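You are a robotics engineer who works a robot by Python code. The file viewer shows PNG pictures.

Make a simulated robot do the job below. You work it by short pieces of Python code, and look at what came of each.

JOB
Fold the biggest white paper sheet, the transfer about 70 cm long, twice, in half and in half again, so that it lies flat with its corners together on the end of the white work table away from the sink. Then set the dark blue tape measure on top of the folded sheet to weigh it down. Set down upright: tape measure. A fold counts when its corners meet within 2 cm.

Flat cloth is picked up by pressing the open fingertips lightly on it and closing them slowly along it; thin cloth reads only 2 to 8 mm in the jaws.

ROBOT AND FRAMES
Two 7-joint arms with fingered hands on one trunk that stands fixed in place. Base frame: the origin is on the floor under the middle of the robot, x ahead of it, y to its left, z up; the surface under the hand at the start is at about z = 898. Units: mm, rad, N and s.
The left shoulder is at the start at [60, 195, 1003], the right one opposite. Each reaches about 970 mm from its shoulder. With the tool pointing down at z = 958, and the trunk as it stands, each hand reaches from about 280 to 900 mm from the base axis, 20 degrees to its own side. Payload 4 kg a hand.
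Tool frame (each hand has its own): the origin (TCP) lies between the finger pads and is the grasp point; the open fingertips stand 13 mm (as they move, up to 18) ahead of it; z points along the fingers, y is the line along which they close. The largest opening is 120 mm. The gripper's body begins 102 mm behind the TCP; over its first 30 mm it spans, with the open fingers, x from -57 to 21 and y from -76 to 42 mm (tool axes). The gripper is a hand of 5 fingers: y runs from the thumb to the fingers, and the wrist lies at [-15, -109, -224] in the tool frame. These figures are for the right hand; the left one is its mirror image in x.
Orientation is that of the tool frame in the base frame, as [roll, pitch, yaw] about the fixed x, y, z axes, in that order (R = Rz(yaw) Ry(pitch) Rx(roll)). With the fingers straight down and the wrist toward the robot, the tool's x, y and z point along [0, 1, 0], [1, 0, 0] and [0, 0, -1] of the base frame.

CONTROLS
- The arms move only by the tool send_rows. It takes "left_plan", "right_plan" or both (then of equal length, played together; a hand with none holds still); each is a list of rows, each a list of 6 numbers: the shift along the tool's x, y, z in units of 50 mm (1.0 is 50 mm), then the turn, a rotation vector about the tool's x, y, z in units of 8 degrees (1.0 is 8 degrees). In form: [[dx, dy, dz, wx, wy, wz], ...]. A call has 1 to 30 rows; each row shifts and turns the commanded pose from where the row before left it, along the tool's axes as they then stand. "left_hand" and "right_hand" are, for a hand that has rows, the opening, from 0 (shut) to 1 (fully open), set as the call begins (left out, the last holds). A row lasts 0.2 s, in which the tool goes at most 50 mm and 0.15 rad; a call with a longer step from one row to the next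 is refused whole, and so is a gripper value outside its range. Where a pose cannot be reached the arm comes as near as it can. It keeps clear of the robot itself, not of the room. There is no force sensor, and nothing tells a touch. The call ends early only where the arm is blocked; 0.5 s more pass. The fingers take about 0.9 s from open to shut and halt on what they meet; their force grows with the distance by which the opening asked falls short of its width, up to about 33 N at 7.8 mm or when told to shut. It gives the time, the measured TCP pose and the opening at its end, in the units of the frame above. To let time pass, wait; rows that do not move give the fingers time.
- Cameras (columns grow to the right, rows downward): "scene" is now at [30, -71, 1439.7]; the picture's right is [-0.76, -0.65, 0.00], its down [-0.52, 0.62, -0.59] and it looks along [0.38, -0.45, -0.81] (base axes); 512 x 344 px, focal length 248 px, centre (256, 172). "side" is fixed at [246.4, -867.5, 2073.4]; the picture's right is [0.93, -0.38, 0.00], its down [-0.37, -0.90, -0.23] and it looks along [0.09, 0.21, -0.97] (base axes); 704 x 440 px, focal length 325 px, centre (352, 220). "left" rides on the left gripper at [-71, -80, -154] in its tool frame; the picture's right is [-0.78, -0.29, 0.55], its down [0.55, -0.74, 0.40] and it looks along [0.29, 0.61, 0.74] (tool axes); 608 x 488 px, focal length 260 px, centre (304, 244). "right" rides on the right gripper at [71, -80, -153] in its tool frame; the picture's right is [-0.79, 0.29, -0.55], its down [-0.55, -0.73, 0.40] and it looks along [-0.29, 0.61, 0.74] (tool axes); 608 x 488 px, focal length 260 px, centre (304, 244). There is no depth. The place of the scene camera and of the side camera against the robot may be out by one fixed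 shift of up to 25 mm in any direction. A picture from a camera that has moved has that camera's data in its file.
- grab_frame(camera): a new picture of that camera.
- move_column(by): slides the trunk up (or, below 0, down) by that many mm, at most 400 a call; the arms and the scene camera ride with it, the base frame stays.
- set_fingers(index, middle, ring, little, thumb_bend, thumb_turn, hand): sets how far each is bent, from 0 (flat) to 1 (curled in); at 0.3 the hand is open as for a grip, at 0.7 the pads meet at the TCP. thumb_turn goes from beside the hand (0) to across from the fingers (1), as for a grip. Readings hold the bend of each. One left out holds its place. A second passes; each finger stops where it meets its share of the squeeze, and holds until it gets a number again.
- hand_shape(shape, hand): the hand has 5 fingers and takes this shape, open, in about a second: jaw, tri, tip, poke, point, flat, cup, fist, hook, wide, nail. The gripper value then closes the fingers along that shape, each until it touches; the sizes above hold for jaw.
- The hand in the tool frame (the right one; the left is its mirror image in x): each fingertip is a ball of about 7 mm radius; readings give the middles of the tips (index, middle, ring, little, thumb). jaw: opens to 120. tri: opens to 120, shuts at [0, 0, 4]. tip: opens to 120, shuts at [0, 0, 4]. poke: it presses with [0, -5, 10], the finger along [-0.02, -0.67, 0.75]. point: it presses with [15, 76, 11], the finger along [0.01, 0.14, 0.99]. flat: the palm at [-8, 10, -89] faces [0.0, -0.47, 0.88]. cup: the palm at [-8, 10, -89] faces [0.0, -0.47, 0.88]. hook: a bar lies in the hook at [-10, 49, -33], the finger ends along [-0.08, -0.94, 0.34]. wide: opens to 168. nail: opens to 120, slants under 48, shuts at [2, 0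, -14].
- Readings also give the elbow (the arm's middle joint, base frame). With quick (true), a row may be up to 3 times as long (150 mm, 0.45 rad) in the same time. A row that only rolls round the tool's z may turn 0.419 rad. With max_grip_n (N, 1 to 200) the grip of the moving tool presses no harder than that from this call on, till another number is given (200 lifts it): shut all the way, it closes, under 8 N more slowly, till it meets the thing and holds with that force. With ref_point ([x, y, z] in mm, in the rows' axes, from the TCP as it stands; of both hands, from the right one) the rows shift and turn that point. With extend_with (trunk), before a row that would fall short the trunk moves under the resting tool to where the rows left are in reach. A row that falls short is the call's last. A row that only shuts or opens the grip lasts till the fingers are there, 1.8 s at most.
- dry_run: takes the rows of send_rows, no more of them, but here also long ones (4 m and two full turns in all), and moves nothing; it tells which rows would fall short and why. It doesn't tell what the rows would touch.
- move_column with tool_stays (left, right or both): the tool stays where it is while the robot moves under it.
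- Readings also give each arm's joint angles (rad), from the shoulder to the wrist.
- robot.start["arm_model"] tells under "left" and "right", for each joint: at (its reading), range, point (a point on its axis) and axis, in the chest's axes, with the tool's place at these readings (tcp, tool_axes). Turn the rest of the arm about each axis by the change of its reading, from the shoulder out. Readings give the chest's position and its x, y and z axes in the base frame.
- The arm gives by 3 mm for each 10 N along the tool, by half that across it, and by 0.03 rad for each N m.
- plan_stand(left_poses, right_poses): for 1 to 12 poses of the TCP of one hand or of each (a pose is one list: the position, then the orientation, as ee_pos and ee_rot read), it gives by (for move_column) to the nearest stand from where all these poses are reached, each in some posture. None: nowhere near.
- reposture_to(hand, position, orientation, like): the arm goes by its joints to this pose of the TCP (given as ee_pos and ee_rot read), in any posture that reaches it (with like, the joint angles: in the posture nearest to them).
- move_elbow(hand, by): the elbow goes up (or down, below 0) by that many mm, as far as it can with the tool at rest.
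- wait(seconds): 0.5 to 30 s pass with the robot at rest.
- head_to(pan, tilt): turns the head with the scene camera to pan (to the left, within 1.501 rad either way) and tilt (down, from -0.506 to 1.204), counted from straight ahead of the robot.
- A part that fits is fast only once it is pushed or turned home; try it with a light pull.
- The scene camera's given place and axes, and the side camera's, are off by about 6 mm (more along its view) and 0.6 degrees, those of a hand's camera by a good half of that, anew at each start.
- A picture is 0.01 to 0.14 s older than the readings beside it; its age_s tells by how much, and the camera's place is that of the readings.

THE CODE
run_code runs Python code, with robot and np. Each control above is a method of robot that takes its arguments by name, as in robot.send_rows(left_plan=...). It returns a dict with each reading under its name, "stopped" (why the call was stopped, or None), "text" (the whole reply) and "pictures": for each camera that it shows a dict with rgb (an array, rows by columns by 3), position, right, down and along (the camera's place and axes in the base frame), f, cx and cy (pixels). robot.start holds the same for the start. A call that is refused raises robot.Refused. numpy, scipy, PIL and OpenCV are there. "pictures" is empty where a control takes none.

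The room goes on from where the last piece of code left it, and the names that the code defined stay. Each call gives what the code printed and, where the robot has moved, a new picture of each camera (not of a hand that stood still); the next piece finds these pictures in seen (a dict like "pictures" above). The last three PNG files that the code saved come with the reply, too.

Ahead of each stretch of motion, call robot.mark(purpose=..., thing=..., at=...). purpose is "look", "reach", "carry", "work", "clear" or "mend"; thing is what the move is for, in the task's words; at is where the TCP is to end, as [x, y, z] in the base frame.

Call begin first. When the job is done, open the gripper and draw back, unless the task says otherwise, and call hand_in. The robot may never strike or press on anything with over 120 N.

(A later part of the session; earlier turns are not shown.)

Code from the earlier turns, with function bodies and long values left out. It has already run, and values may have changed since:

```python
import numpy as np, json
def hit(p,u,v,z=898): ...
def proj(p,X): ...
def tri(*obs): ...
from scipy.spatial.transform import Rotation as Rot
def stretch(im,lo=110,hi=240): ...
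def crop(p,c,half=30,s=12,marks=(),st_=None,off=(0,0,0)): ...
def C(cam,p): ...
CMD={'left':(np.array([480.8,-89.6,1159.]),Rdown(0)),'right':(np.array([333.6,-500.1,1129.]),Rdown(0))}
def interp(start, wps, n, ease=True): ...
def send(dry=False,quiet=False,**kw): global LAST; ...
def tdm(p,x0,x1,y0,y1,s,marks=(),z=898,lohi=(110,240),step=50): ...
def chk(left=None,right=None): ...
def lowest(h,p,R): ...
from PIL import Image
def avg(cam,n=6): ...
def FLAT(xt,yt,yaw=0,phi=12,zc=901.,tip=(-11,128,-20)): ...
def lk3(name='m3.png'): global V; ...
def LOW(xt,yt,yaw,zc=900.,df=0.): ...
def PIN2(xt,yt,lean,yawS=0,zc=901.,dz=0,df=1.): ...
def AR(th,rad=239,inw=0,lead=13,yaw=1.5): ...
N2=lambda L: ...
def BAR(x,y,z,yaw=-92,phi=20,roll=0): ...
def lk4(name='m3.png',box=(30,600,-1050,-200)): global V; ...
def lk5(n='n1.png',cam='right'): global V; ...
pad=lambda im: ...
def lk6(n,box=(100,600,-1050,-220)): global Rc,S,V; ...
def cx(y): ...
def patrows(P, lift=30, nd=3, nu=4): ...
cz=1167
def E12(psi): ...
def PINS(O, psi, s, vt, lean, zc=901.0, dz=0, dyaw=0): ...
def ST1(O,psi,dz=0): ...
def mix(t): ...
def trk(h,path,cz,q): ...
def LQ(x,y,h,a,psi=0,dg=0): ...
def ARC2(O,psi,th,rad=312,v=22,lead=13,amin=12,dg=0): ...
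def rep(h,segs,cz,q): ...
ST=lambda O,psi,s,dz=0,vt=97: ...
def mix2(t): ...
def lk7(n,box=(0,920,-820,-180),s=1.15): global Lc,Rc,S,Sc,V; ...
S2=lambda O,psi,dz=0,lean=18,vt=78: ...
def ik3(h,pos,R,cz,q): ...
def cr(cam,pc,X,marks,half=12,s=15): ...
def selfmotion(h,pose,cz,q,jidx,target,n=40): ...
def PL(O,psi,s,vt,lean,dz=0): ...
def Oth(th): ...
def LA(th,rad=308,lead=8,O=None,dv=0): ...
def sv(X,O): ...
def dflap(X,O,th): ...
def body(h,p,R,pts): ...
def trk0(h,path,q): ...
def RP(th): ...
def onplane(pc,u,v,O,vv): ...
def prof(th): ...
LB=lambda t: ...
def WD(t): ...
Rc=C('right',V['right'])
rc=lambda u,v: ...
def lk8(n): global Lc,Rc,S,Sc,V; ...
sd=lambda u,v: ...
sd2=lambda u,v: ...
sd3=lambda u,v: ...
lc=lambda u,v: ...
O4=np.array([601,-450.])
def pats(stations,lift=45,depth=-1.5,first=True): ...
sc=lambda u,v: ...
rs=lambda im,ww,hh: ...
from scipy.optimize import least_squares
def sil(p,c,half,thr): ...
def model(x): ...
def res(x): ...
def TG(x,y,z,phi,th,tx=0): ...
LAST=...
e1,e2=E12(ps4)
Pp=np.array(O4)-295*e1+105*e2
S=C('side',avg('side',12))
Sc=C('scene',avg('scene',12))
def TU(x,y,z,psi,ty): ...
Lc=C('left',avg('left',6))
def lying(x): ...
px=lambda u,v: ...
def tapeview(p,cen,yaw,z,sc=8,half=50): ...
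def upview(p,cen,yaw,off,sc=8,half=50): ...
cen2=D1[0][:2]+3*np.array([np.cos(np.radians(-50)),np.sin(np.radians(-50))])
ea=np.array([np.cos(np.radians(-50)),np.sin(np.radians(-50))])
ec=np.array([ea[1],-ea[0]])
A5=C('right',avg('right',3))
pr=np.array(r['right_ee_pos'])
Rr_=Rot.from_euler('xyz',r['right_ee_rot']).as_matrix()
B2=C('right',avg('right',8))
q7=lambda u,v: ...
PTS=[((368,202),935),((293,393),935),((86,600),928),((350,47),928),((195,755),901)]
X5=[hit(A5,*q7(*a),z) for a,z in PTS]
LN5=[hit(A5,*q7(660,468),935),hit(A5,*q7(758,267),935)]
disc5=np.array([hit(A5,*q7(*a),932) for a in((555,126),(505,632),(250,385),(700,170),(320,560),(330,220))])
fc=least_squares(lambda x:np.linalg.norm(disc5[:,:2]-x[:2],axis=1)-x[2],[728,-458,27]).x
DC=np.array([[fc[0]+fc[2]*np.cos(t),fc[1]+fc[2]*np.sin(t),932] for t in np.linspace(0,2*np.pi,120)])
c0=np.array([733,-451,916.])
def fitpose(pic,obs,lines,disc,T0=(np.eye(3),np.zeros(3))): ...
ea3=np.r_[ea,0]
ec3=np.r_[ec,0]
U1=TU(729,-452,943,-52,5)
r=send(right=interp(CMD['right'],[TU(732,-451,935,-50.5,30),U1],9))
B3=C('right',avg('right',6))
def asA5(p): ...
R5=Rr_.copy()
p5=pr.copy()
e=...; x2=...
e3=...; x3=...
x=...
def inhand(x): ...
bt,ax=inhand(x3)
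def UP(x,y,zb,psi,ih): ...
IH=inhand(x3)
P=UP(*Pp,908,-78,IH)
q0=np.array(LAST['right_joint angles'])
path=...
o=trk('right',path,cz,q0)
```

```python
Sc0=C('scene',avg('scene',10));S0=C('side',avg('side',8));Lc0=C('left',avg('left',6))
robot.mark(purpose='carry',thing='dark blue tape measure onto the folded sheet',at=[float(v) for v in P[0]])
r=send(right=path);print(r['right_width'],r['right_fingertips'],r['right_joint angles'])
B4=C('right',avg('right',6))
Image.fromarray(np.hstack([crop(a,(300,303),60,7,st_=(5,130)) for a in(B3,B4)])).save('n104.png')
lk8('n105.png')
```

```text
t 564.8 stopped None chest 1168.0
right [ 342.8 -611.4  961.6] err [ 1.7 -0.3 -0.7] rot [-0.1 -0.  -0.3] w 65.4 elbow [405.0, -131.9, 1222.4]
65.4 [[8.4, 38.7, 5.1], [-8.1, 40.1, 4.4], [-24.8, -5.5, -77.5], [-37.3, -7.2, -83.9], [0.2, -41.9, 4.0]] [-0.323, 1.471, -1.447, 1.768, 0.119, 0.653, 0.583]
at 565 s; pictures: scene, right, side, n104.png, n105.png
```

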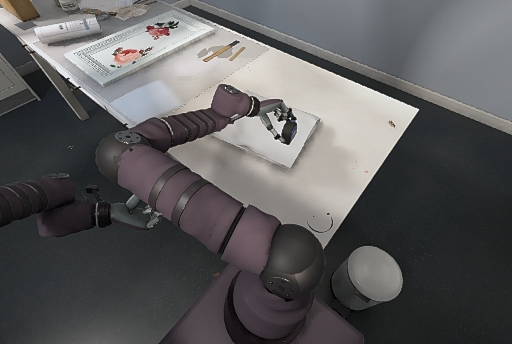

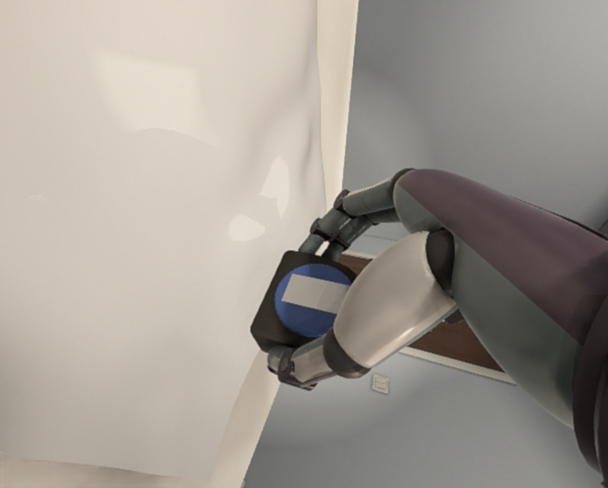

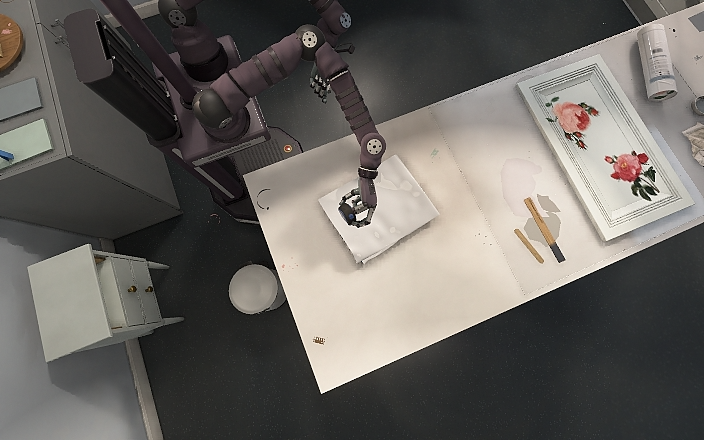

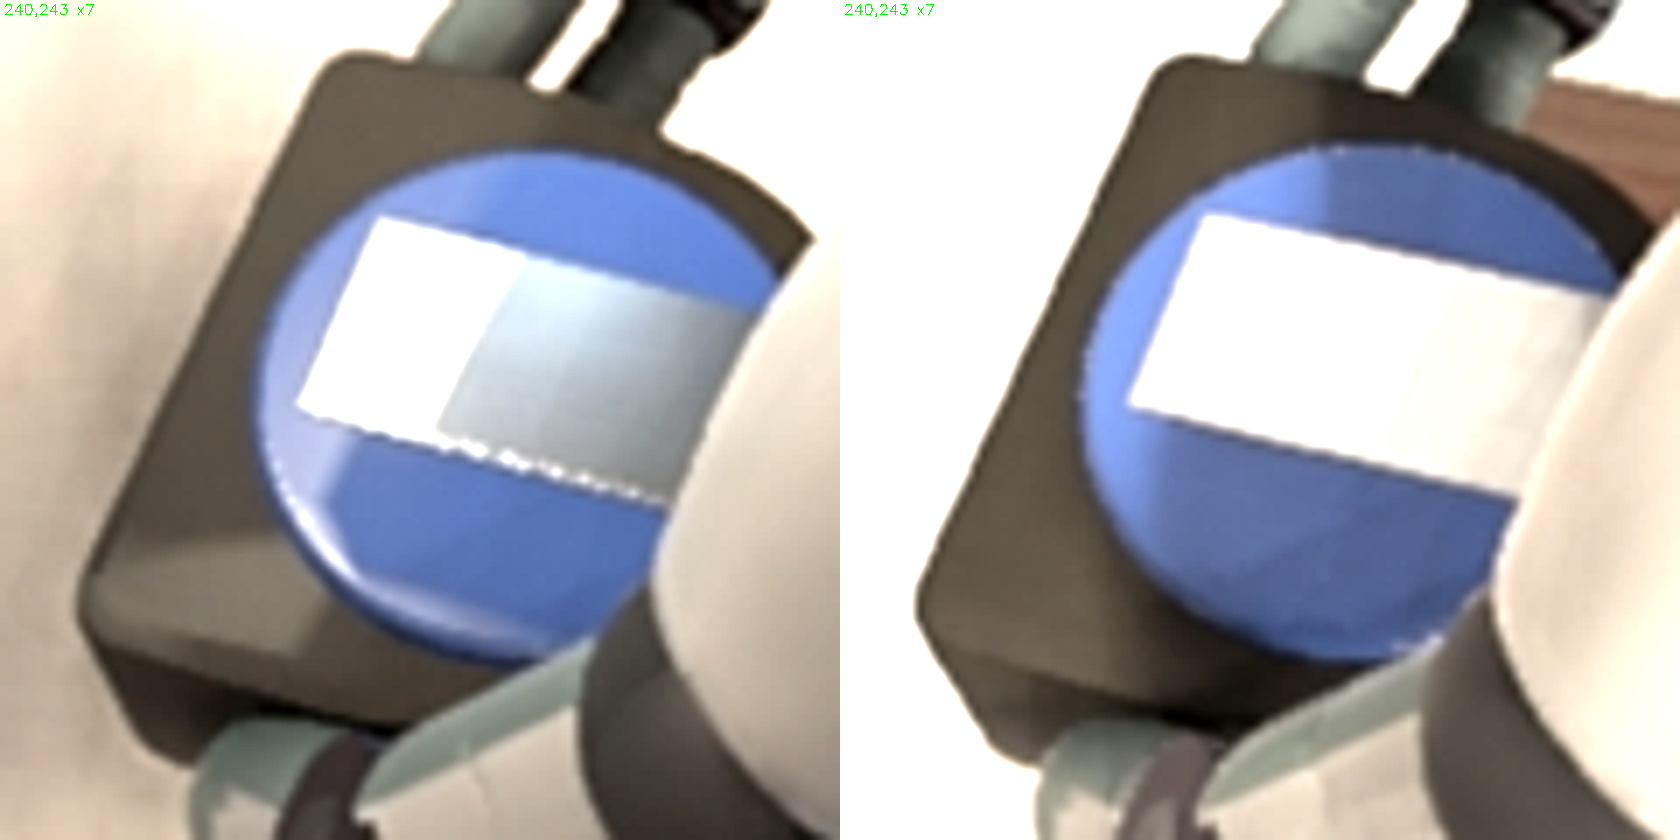

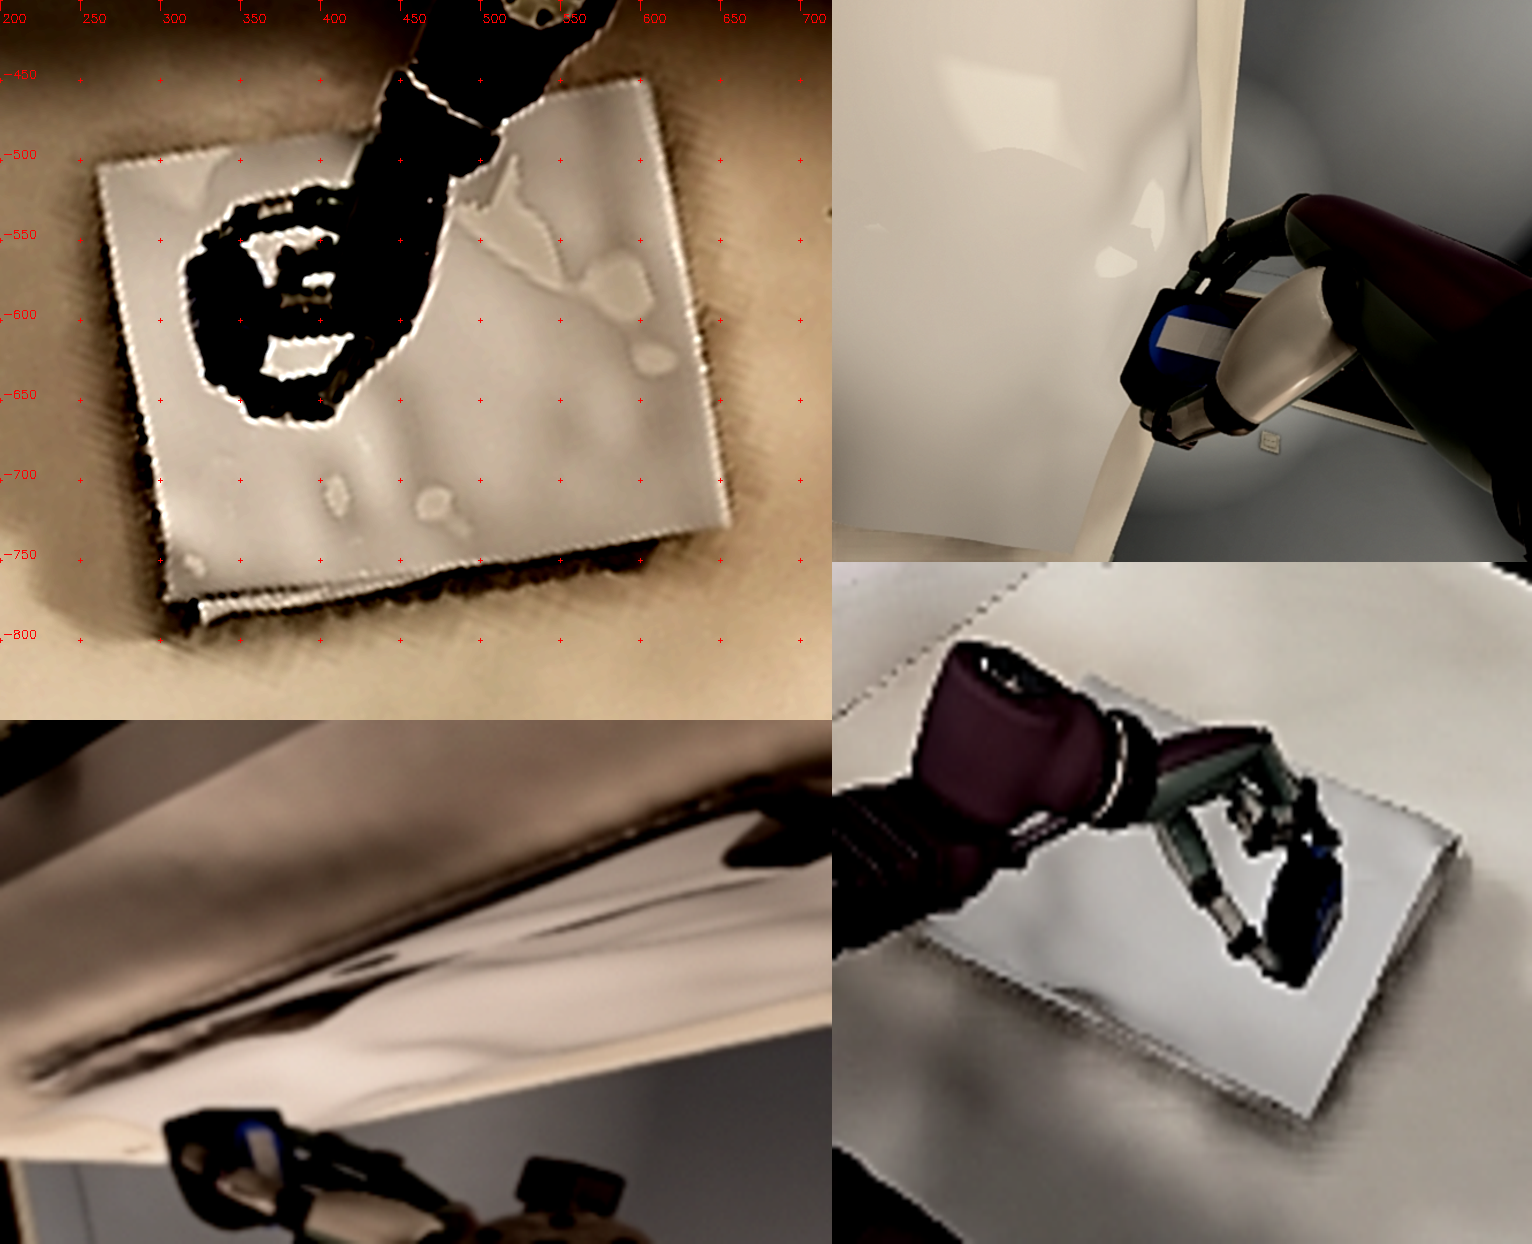

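```python
x4,e4=fitpose(asA5(B4),[(362,211),(287,405),(75,605),(338,54),(170,758)],[((287,405),(675,498)),((362,211),(766,296))],(144,661,241))
print('shift a,c,up',np.round([x4[:3]@ea3,x4[:3]@ec3,x4[2]],1),'rot',np.degrees([x4[3:]@ea3,x4[3:]@ec3,x4[5]])/100,e4)
IH=inhand(x4)
def TS(s,v,zb,psi=-78): return UP(*(np.array(O4)+s*e1+v*e2),zb,psi,IH)
r=send(right=interp(CMD['right'],[TS(-298,105,911)],6));print(r['right_width'],r['right_fingertips'])
def lk9(n):
    global S,Sc,Lc,Rc
    S=C('side',avg('side',8));Sc=C('scene',avg('scene',8));Lc=C('left',avg('left',8));Rc=C('right',avg('right',4))
    a=tdm(S,200,720,-850,-400,1.6,z=899,step=50,lohi=(120,245));h,w=a.shape[:2]
    l=rs(stretch(Lc['rgb'],70,240)[150:310,360:608],w,int(w*160/248))
    col=np.vstack([rs(stretch(Rc['rgb'],40,240),700,562),rs(stretch(Sc['rgb'],60,230)[70:190,195:335],700,h+l.shape[0]-562)])
    Image.fromarray(np.hstack([np.vstack([a,l]),col])).save(n)
lk9('n106.png')
def corners(n):
    a=np.hstack([crop(S,(318,201),12,25,st_='auto'),crop(Sc,(290,166),10,30,st_='auto'),crop(Lc,(388,256),20,15,st_='auto')])
    b=np.hstack([crop(S,(360,261),12,25,st_='auto'),crop(Sc,(318,121),10,30,st_='auto'),crop(Rc,(295,300),100,3,st_=(5,200))])
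    Image.fromarray(np.vstack([a,b])).save(n)
corners('n107.png')
```

```text
shift a,c,up [-1.6 -1.  -0. ] rot [3.9 0.5 0.1] 0.5228828865028133
t 566.5 stopped None chest 1168.0
right [ 336.  -612.4  935.8] err [-0.6  0.2  0.4] rot [ 0.1 -0.1  0.2] w 65.4 elbow [406.5, -138.8, 1209.0]
65.4 [[8.6, 40.1, 4.7], [-8.8, 39.4, 5.2], [-24.8, -5.5, -77.5], [-37.3, -7.2, -83.9], [0.2, -41.9, 4.0]]
at 567 s; pictures: scene, right, side, n106.png, n107.png
```

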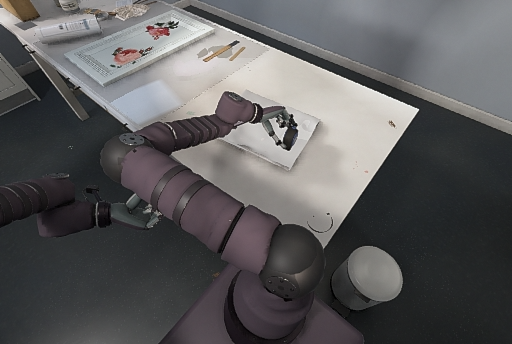

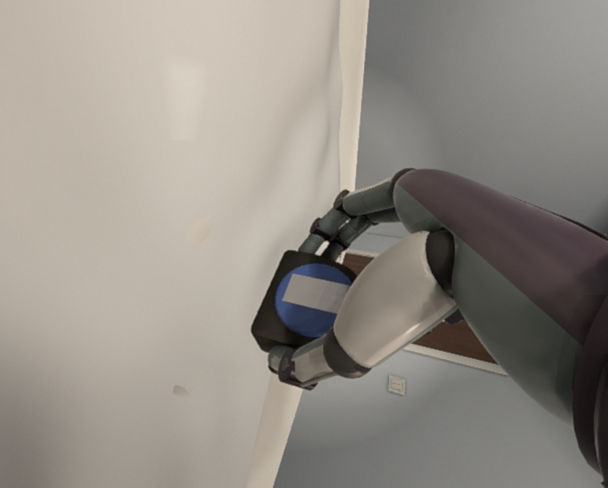

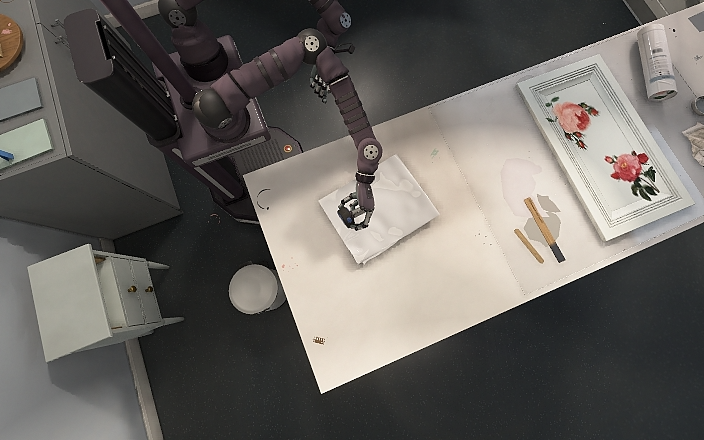

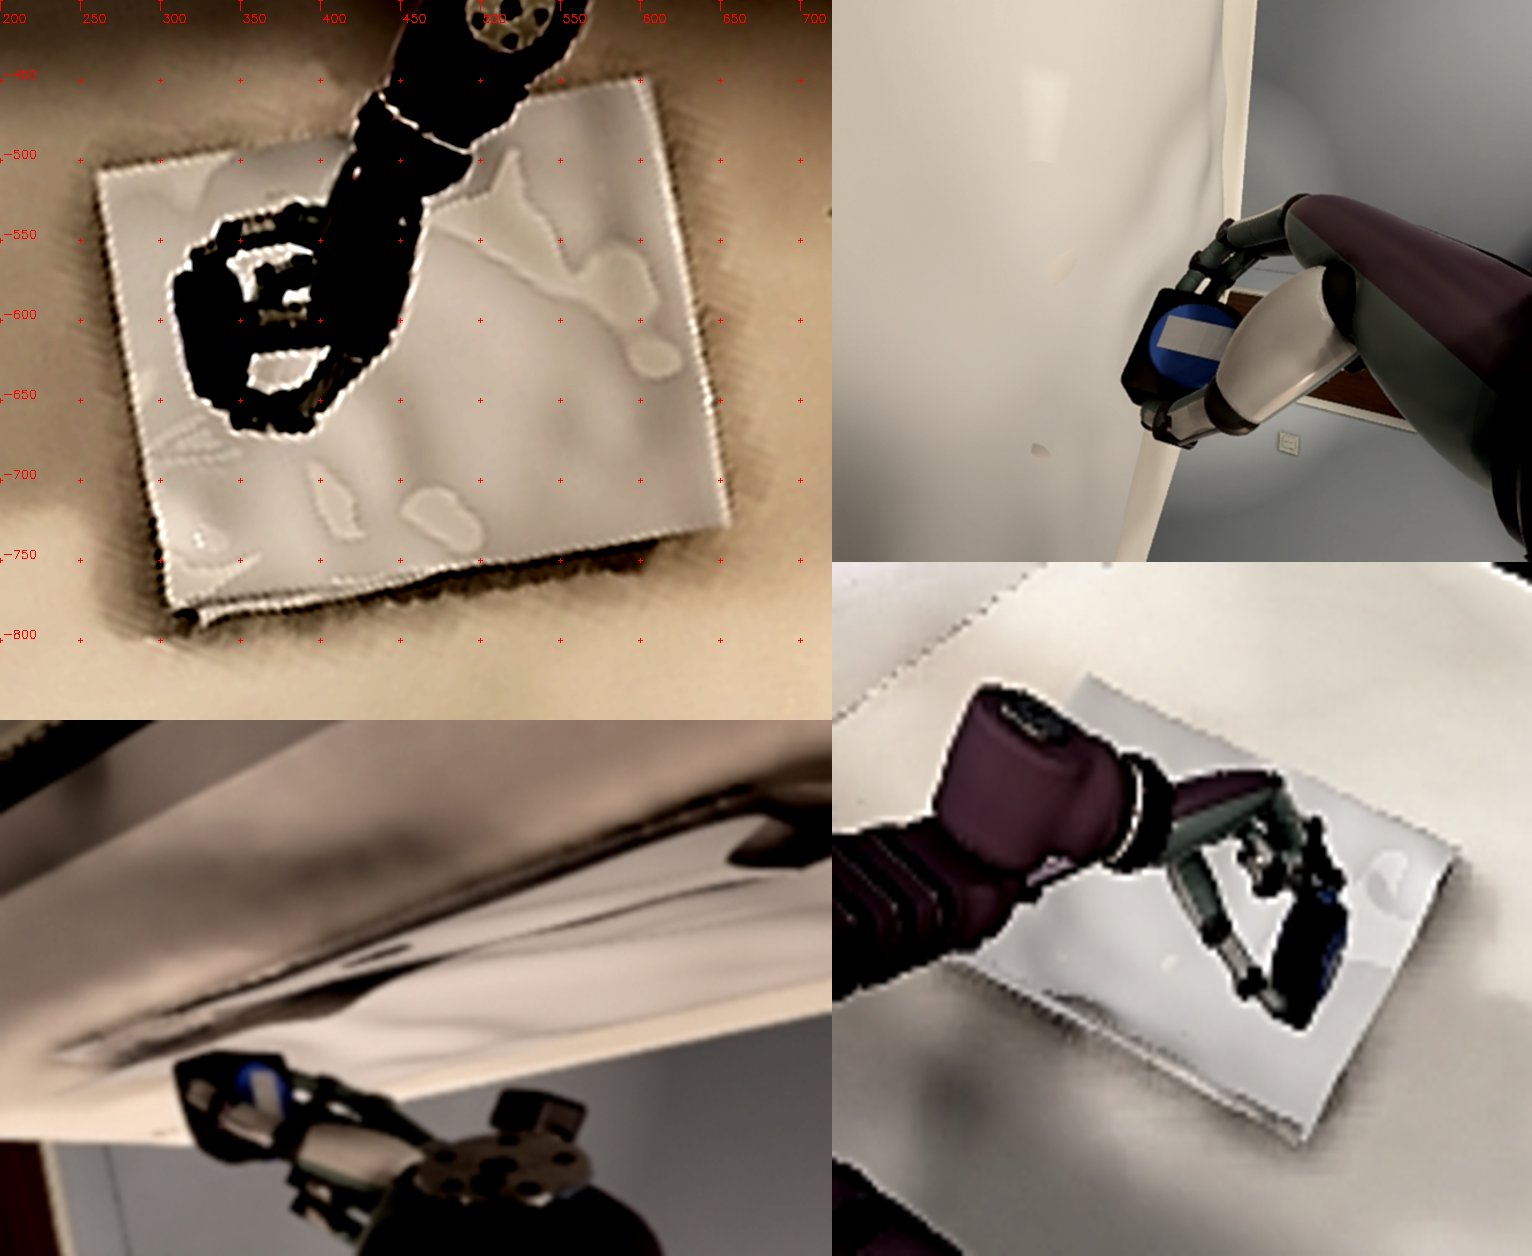

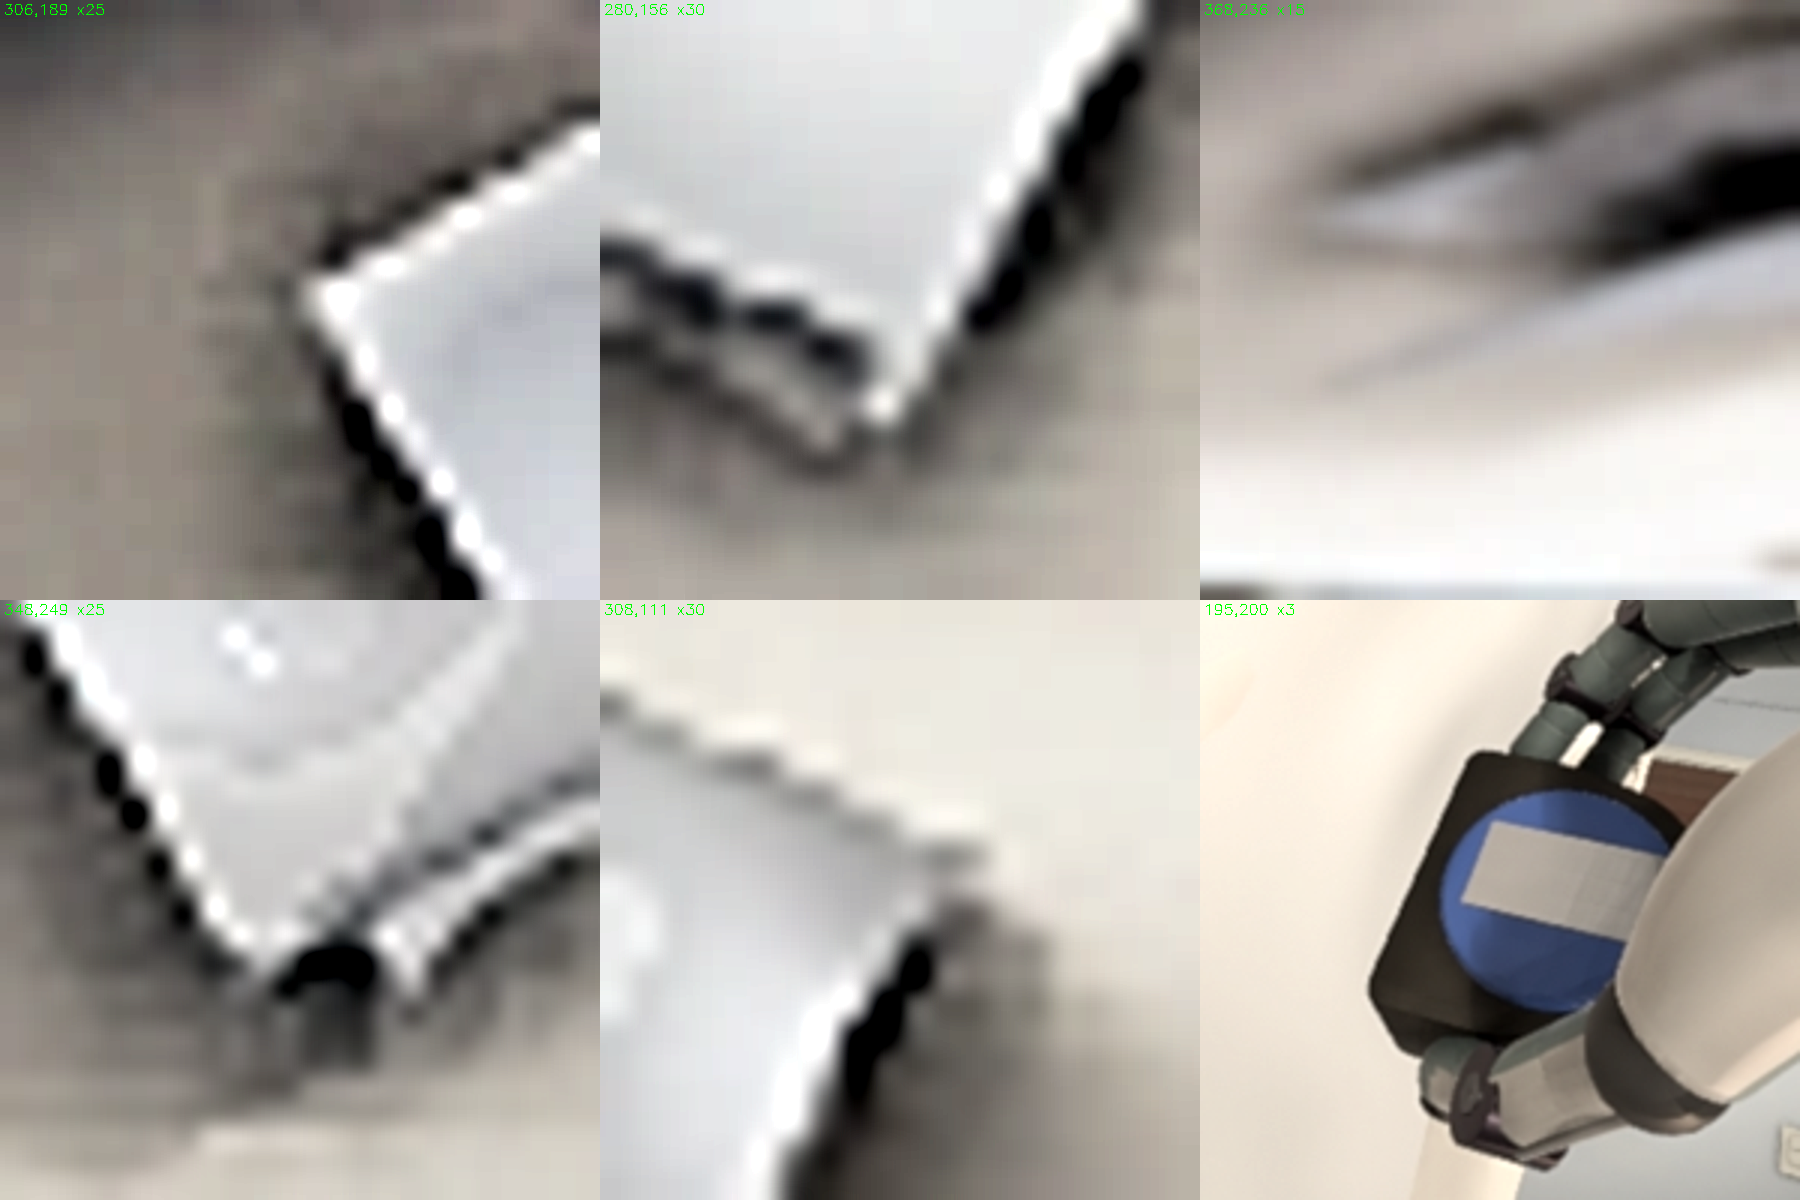

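```python
def T3(n,*o):
    X,e=tri(*o);print(n,sv(X,O4),e);return X
a=T3('top',(S,318.2,200.7),(Sc,289.4,170.2),(Lc,375.7,262))
a2=T3('top2',(S,318.2,200.7),(Sc,289.4,170.2))
b=T3('low',(Sc,287.6,171.1),(Lc,375.3,250.5))
print(np.linalg.norm(a-b))
N_=T3('N',(S,358.3,264),(Sc,320.8,119.5));F_=T3('F',(S,364.5,264.9),(Sc,322.8,122.7))
print('stack px/mm in left cam',proj(Lc,a+[0,0,10])-proj(Lc,a),proj(Lc,a+np.r_[10*e1,0])-proj(Lc,a),proj(Lc,a+np.r_[10*e2,0])-proj(Lc,a))
print('scene',proj(Sc,a+[0,0,10])-proj(Sc,a),proj(Sc,a+np.r_[10*e1,0])-proj(Sc,a),proj(Sc,a+np.r_[10*e2,0])-proj(Sc,a))
Image.fromarray(crop(Lc,(400,255),35,20,st_=(90,220))).save('n108.png')
```

```text
top [-346.7   -7.1   20.2] [array([0.2, 0. ]), array([-0.2, -1.7]), array([-2.9, -1.1])]
top2 [-347.8   -9.    14.5] [array([-0.2,  0.2]), array([-0.3, -0.1])]
low [-340.8   -2.4   -1.1] [array([-0.1, -0.5]), array([-0.8, -0.4])]
22.584553702385083
N [-358.3  265.2   24.5] [array([-0.3,  0.2]), array([-0.3, -0.1])]
F [-353.5  279.8   -0.1] [array([-3.2,  2.6]), array([-3.5, -1.3])]
stack px/mm in left cam [0.9 4.8] [ 3.4 -1.2] [3.7 0. ]
scene [ 0.3 -1.8] [-2.7 -1.1] [ 1.2 -2.1]
at 567 s; pictures: n108.png
```

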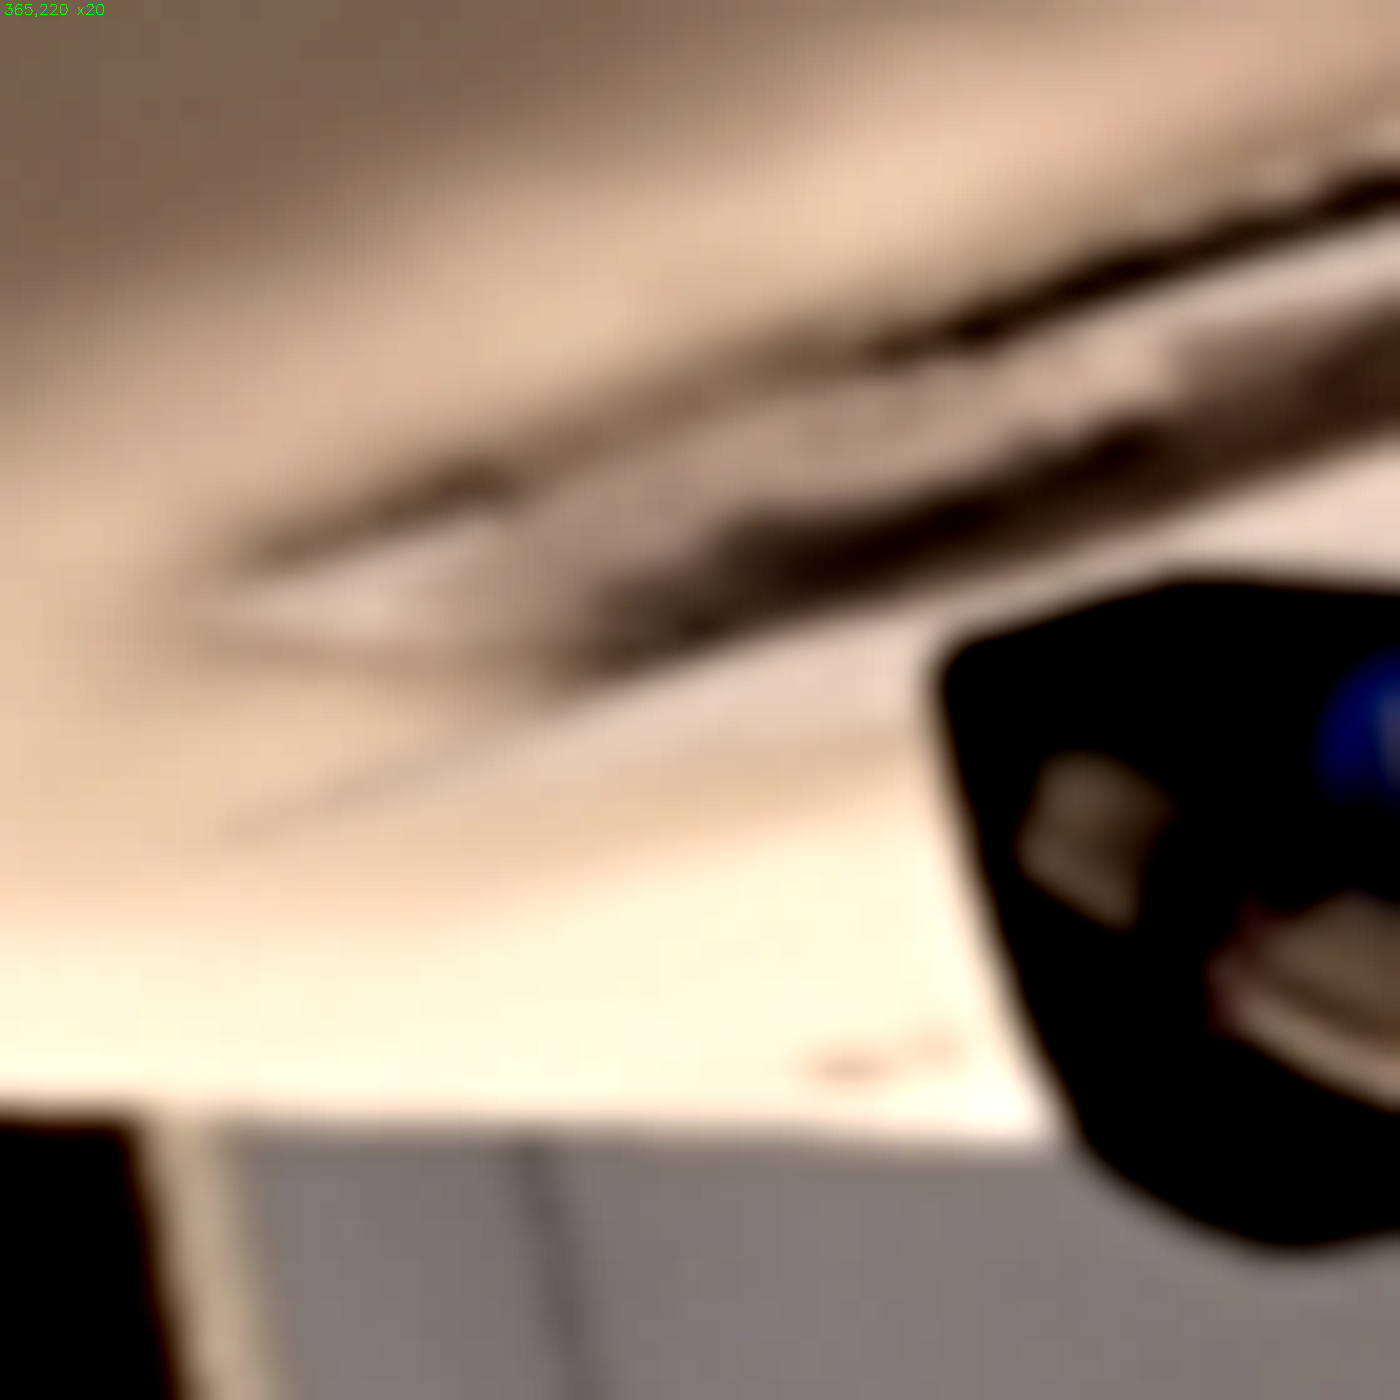

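```python
Sc1,S1,Lc1=Sc,S,Lc
tgt=TS(-312,52,909)
robot.mark(purpose='carry',thing='dark blue tape measure, nearer to the four corners',at=[float(v) for v in tgt[0]])
r=send(right=interp(CMD['right'],[TS(-299,103,926),TS(-305,78,932),TS(-311,54,926),tgt],9));print(r['right_width'],r['right_fingertips'])
lk9('n109.png');corners('n110.png')
```

```text
t 568.9 stopped None chest 1167.6
right [ 313.9 -561.5  933.4] err [1.8 2.1 0. ] rot [ 0.1 -0.1  0.2] w 65.6 elbow [395.9, -89.8, 1215.6]
65.6 [[8.0, 38.4, 5.2], [-8.7, 38.7, 4.6], [-24.8, -5.5, -77.5], [-37.3, -7.2, -83.9], [0.2, -41.9, 4.0]]
at 569 s; pictures: scene, right, side, n109.png, n110.png
```

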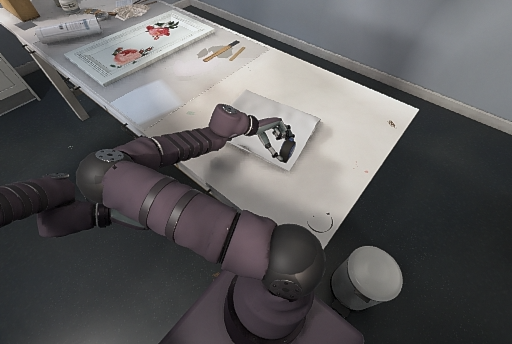

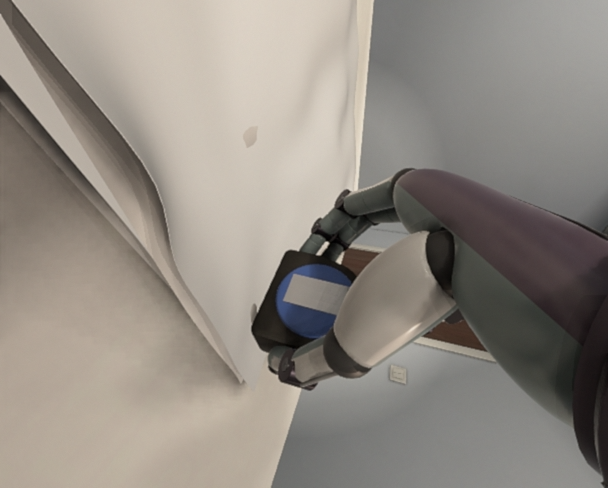

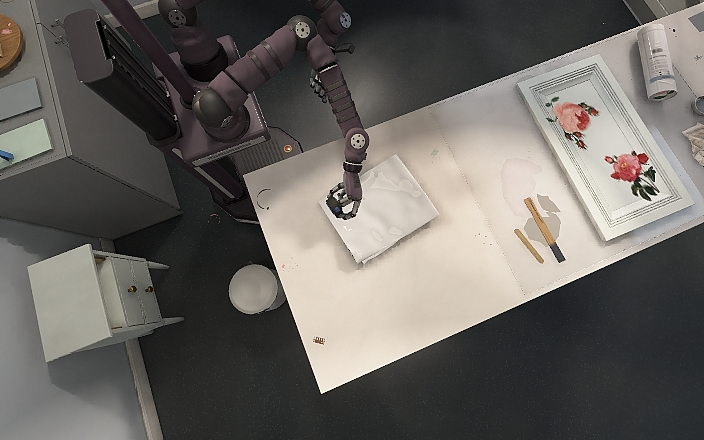

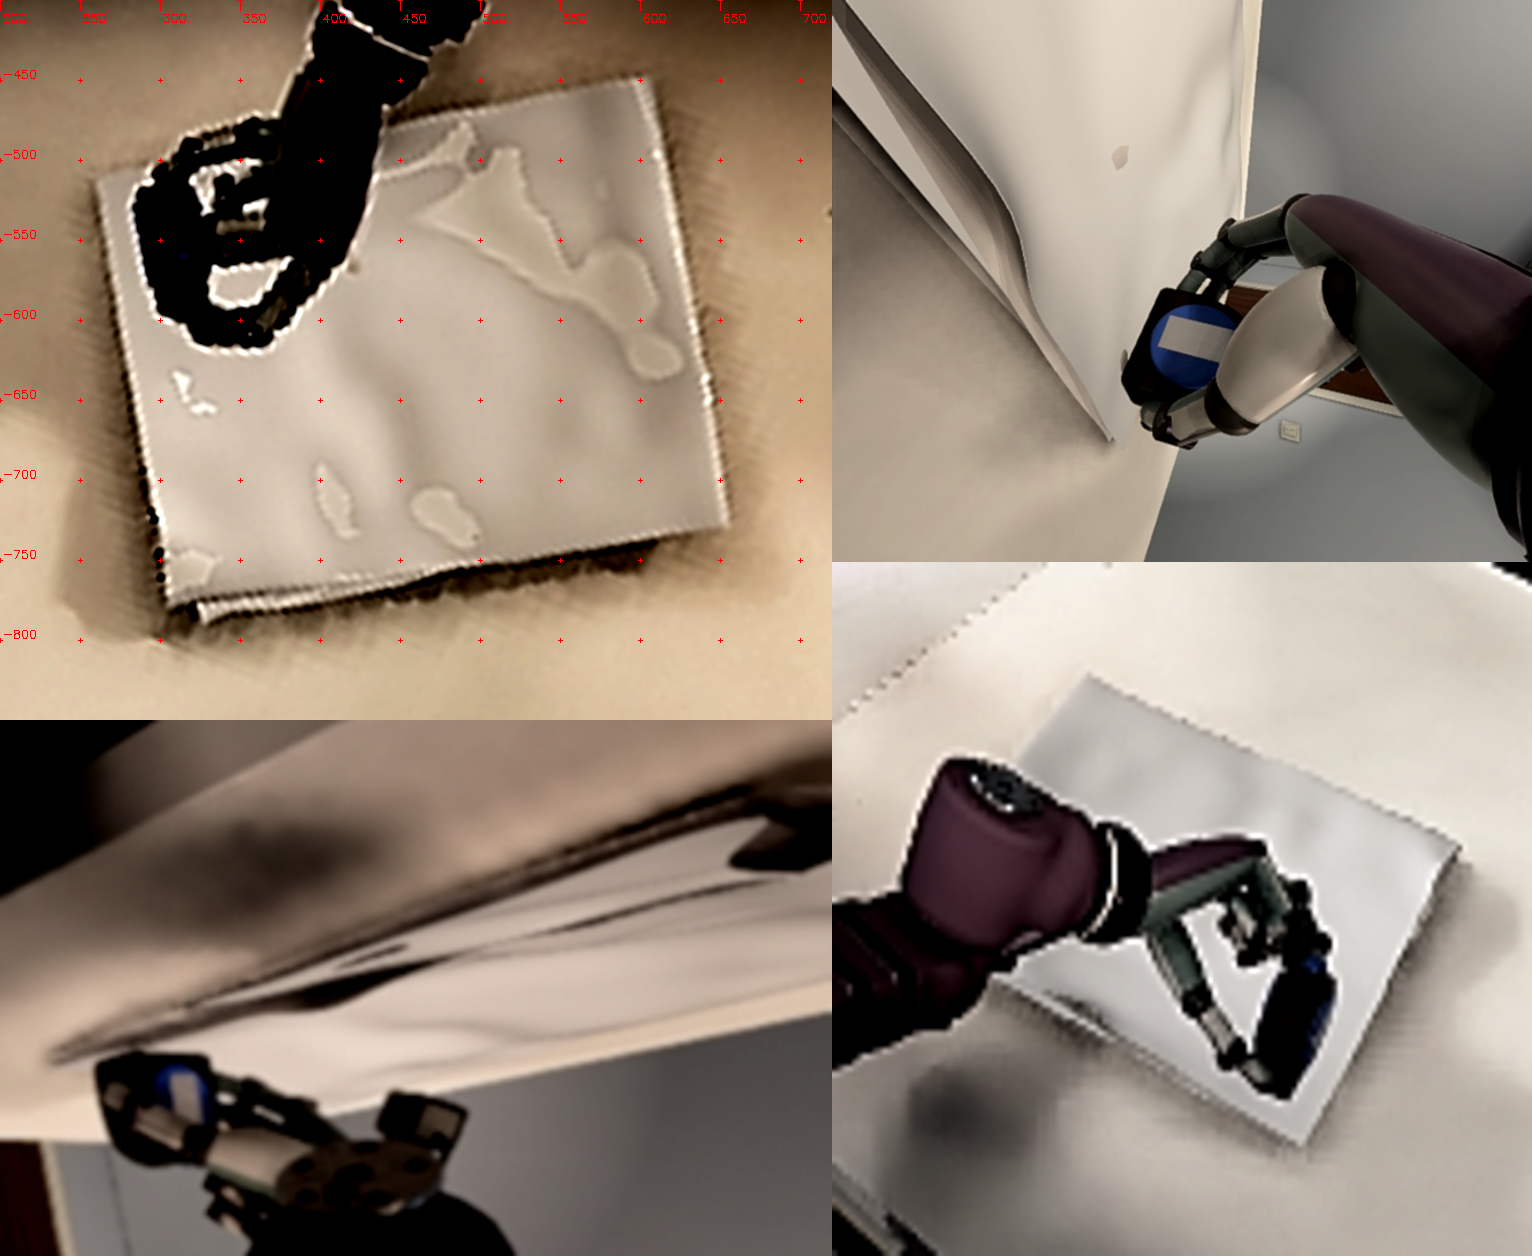

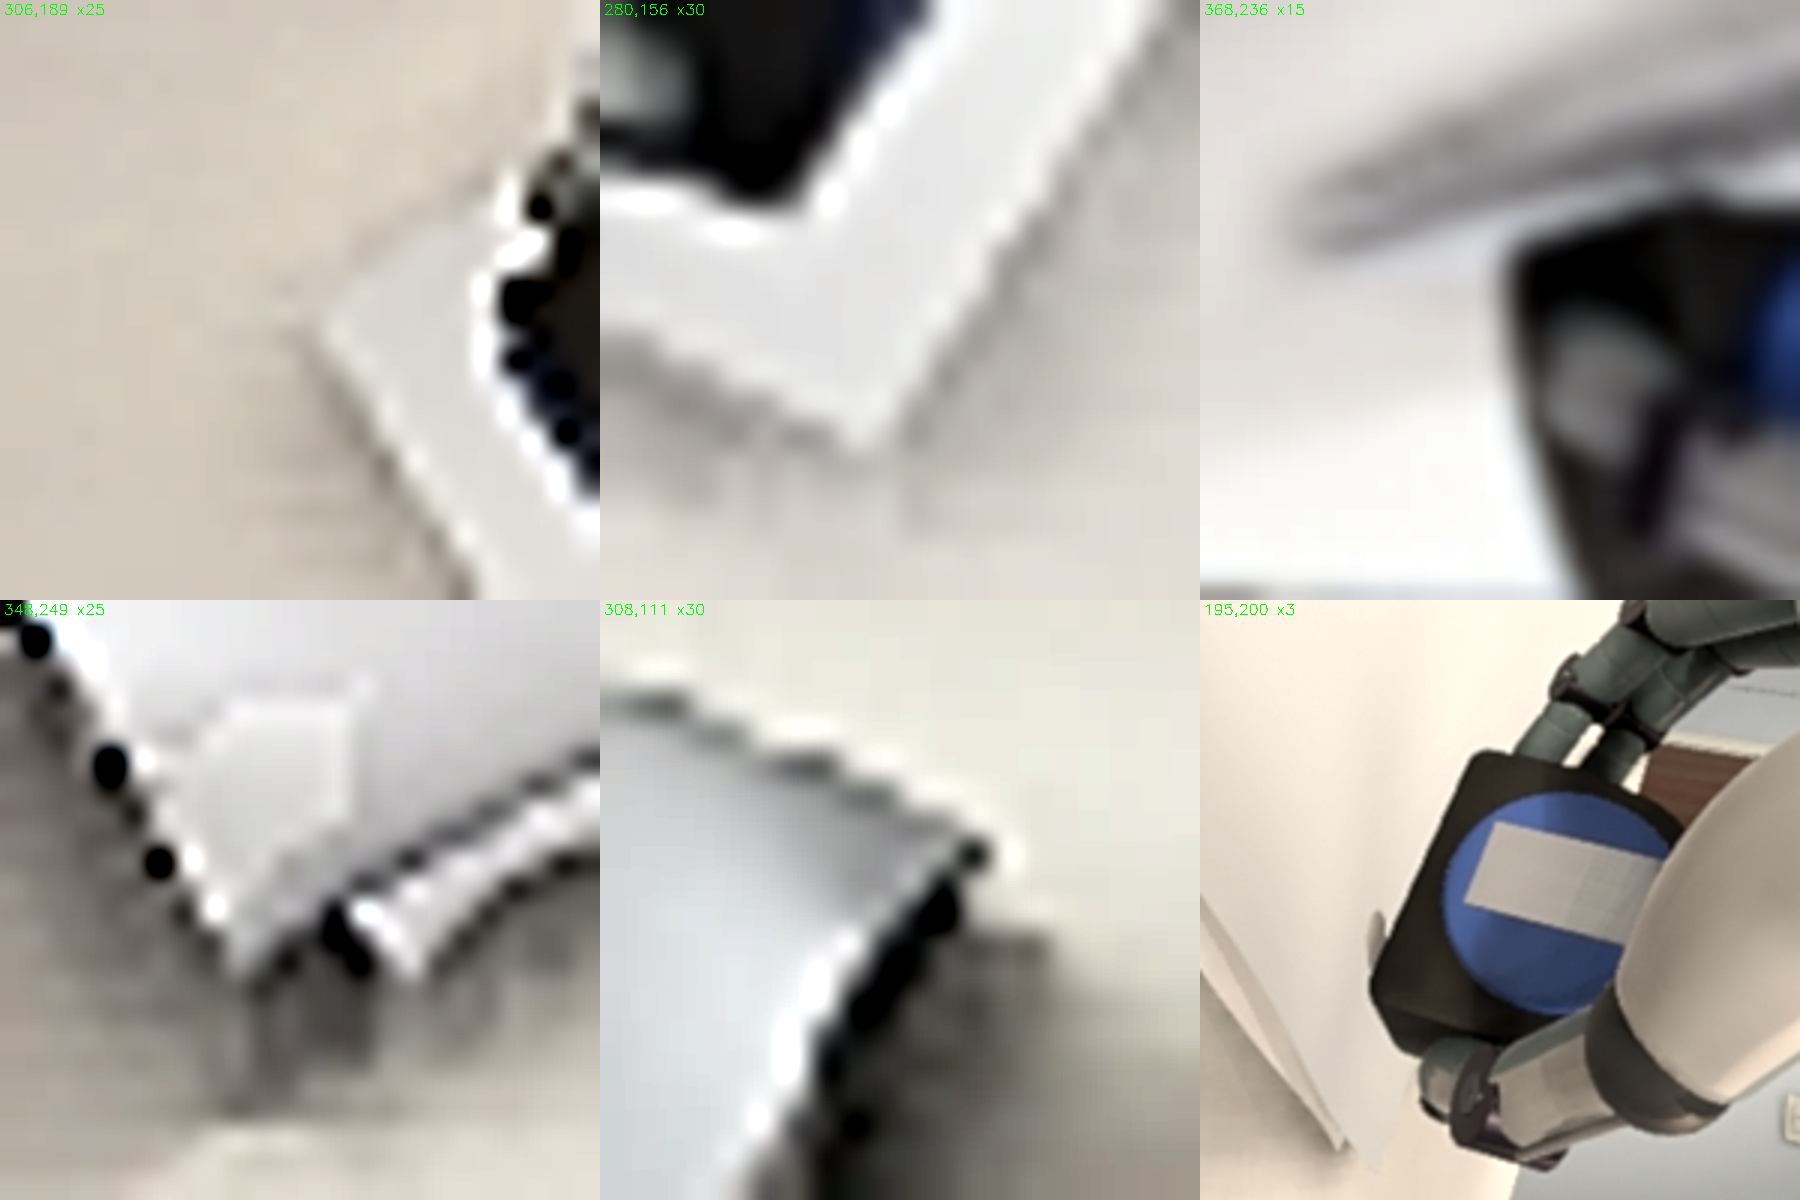

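```python
Rc=C('right',avg('right',16))
a=crop(Rc,(225,355),50,9,st_=(110,225));b=np.array(Image.fromarray(stretch(Rc['rgb'],60,225)[0:420,0:300]).resize((643,900),Image.BICUBIC))
Image.fromarray(np.hstack([a,b])).save('n111.png')
Image.fromarray(crop(Rc,(240,375),20,30,st_=(140,215))).save('n112.png')
```

```text
at 569 s; pictures: n111.png, n112.png
```

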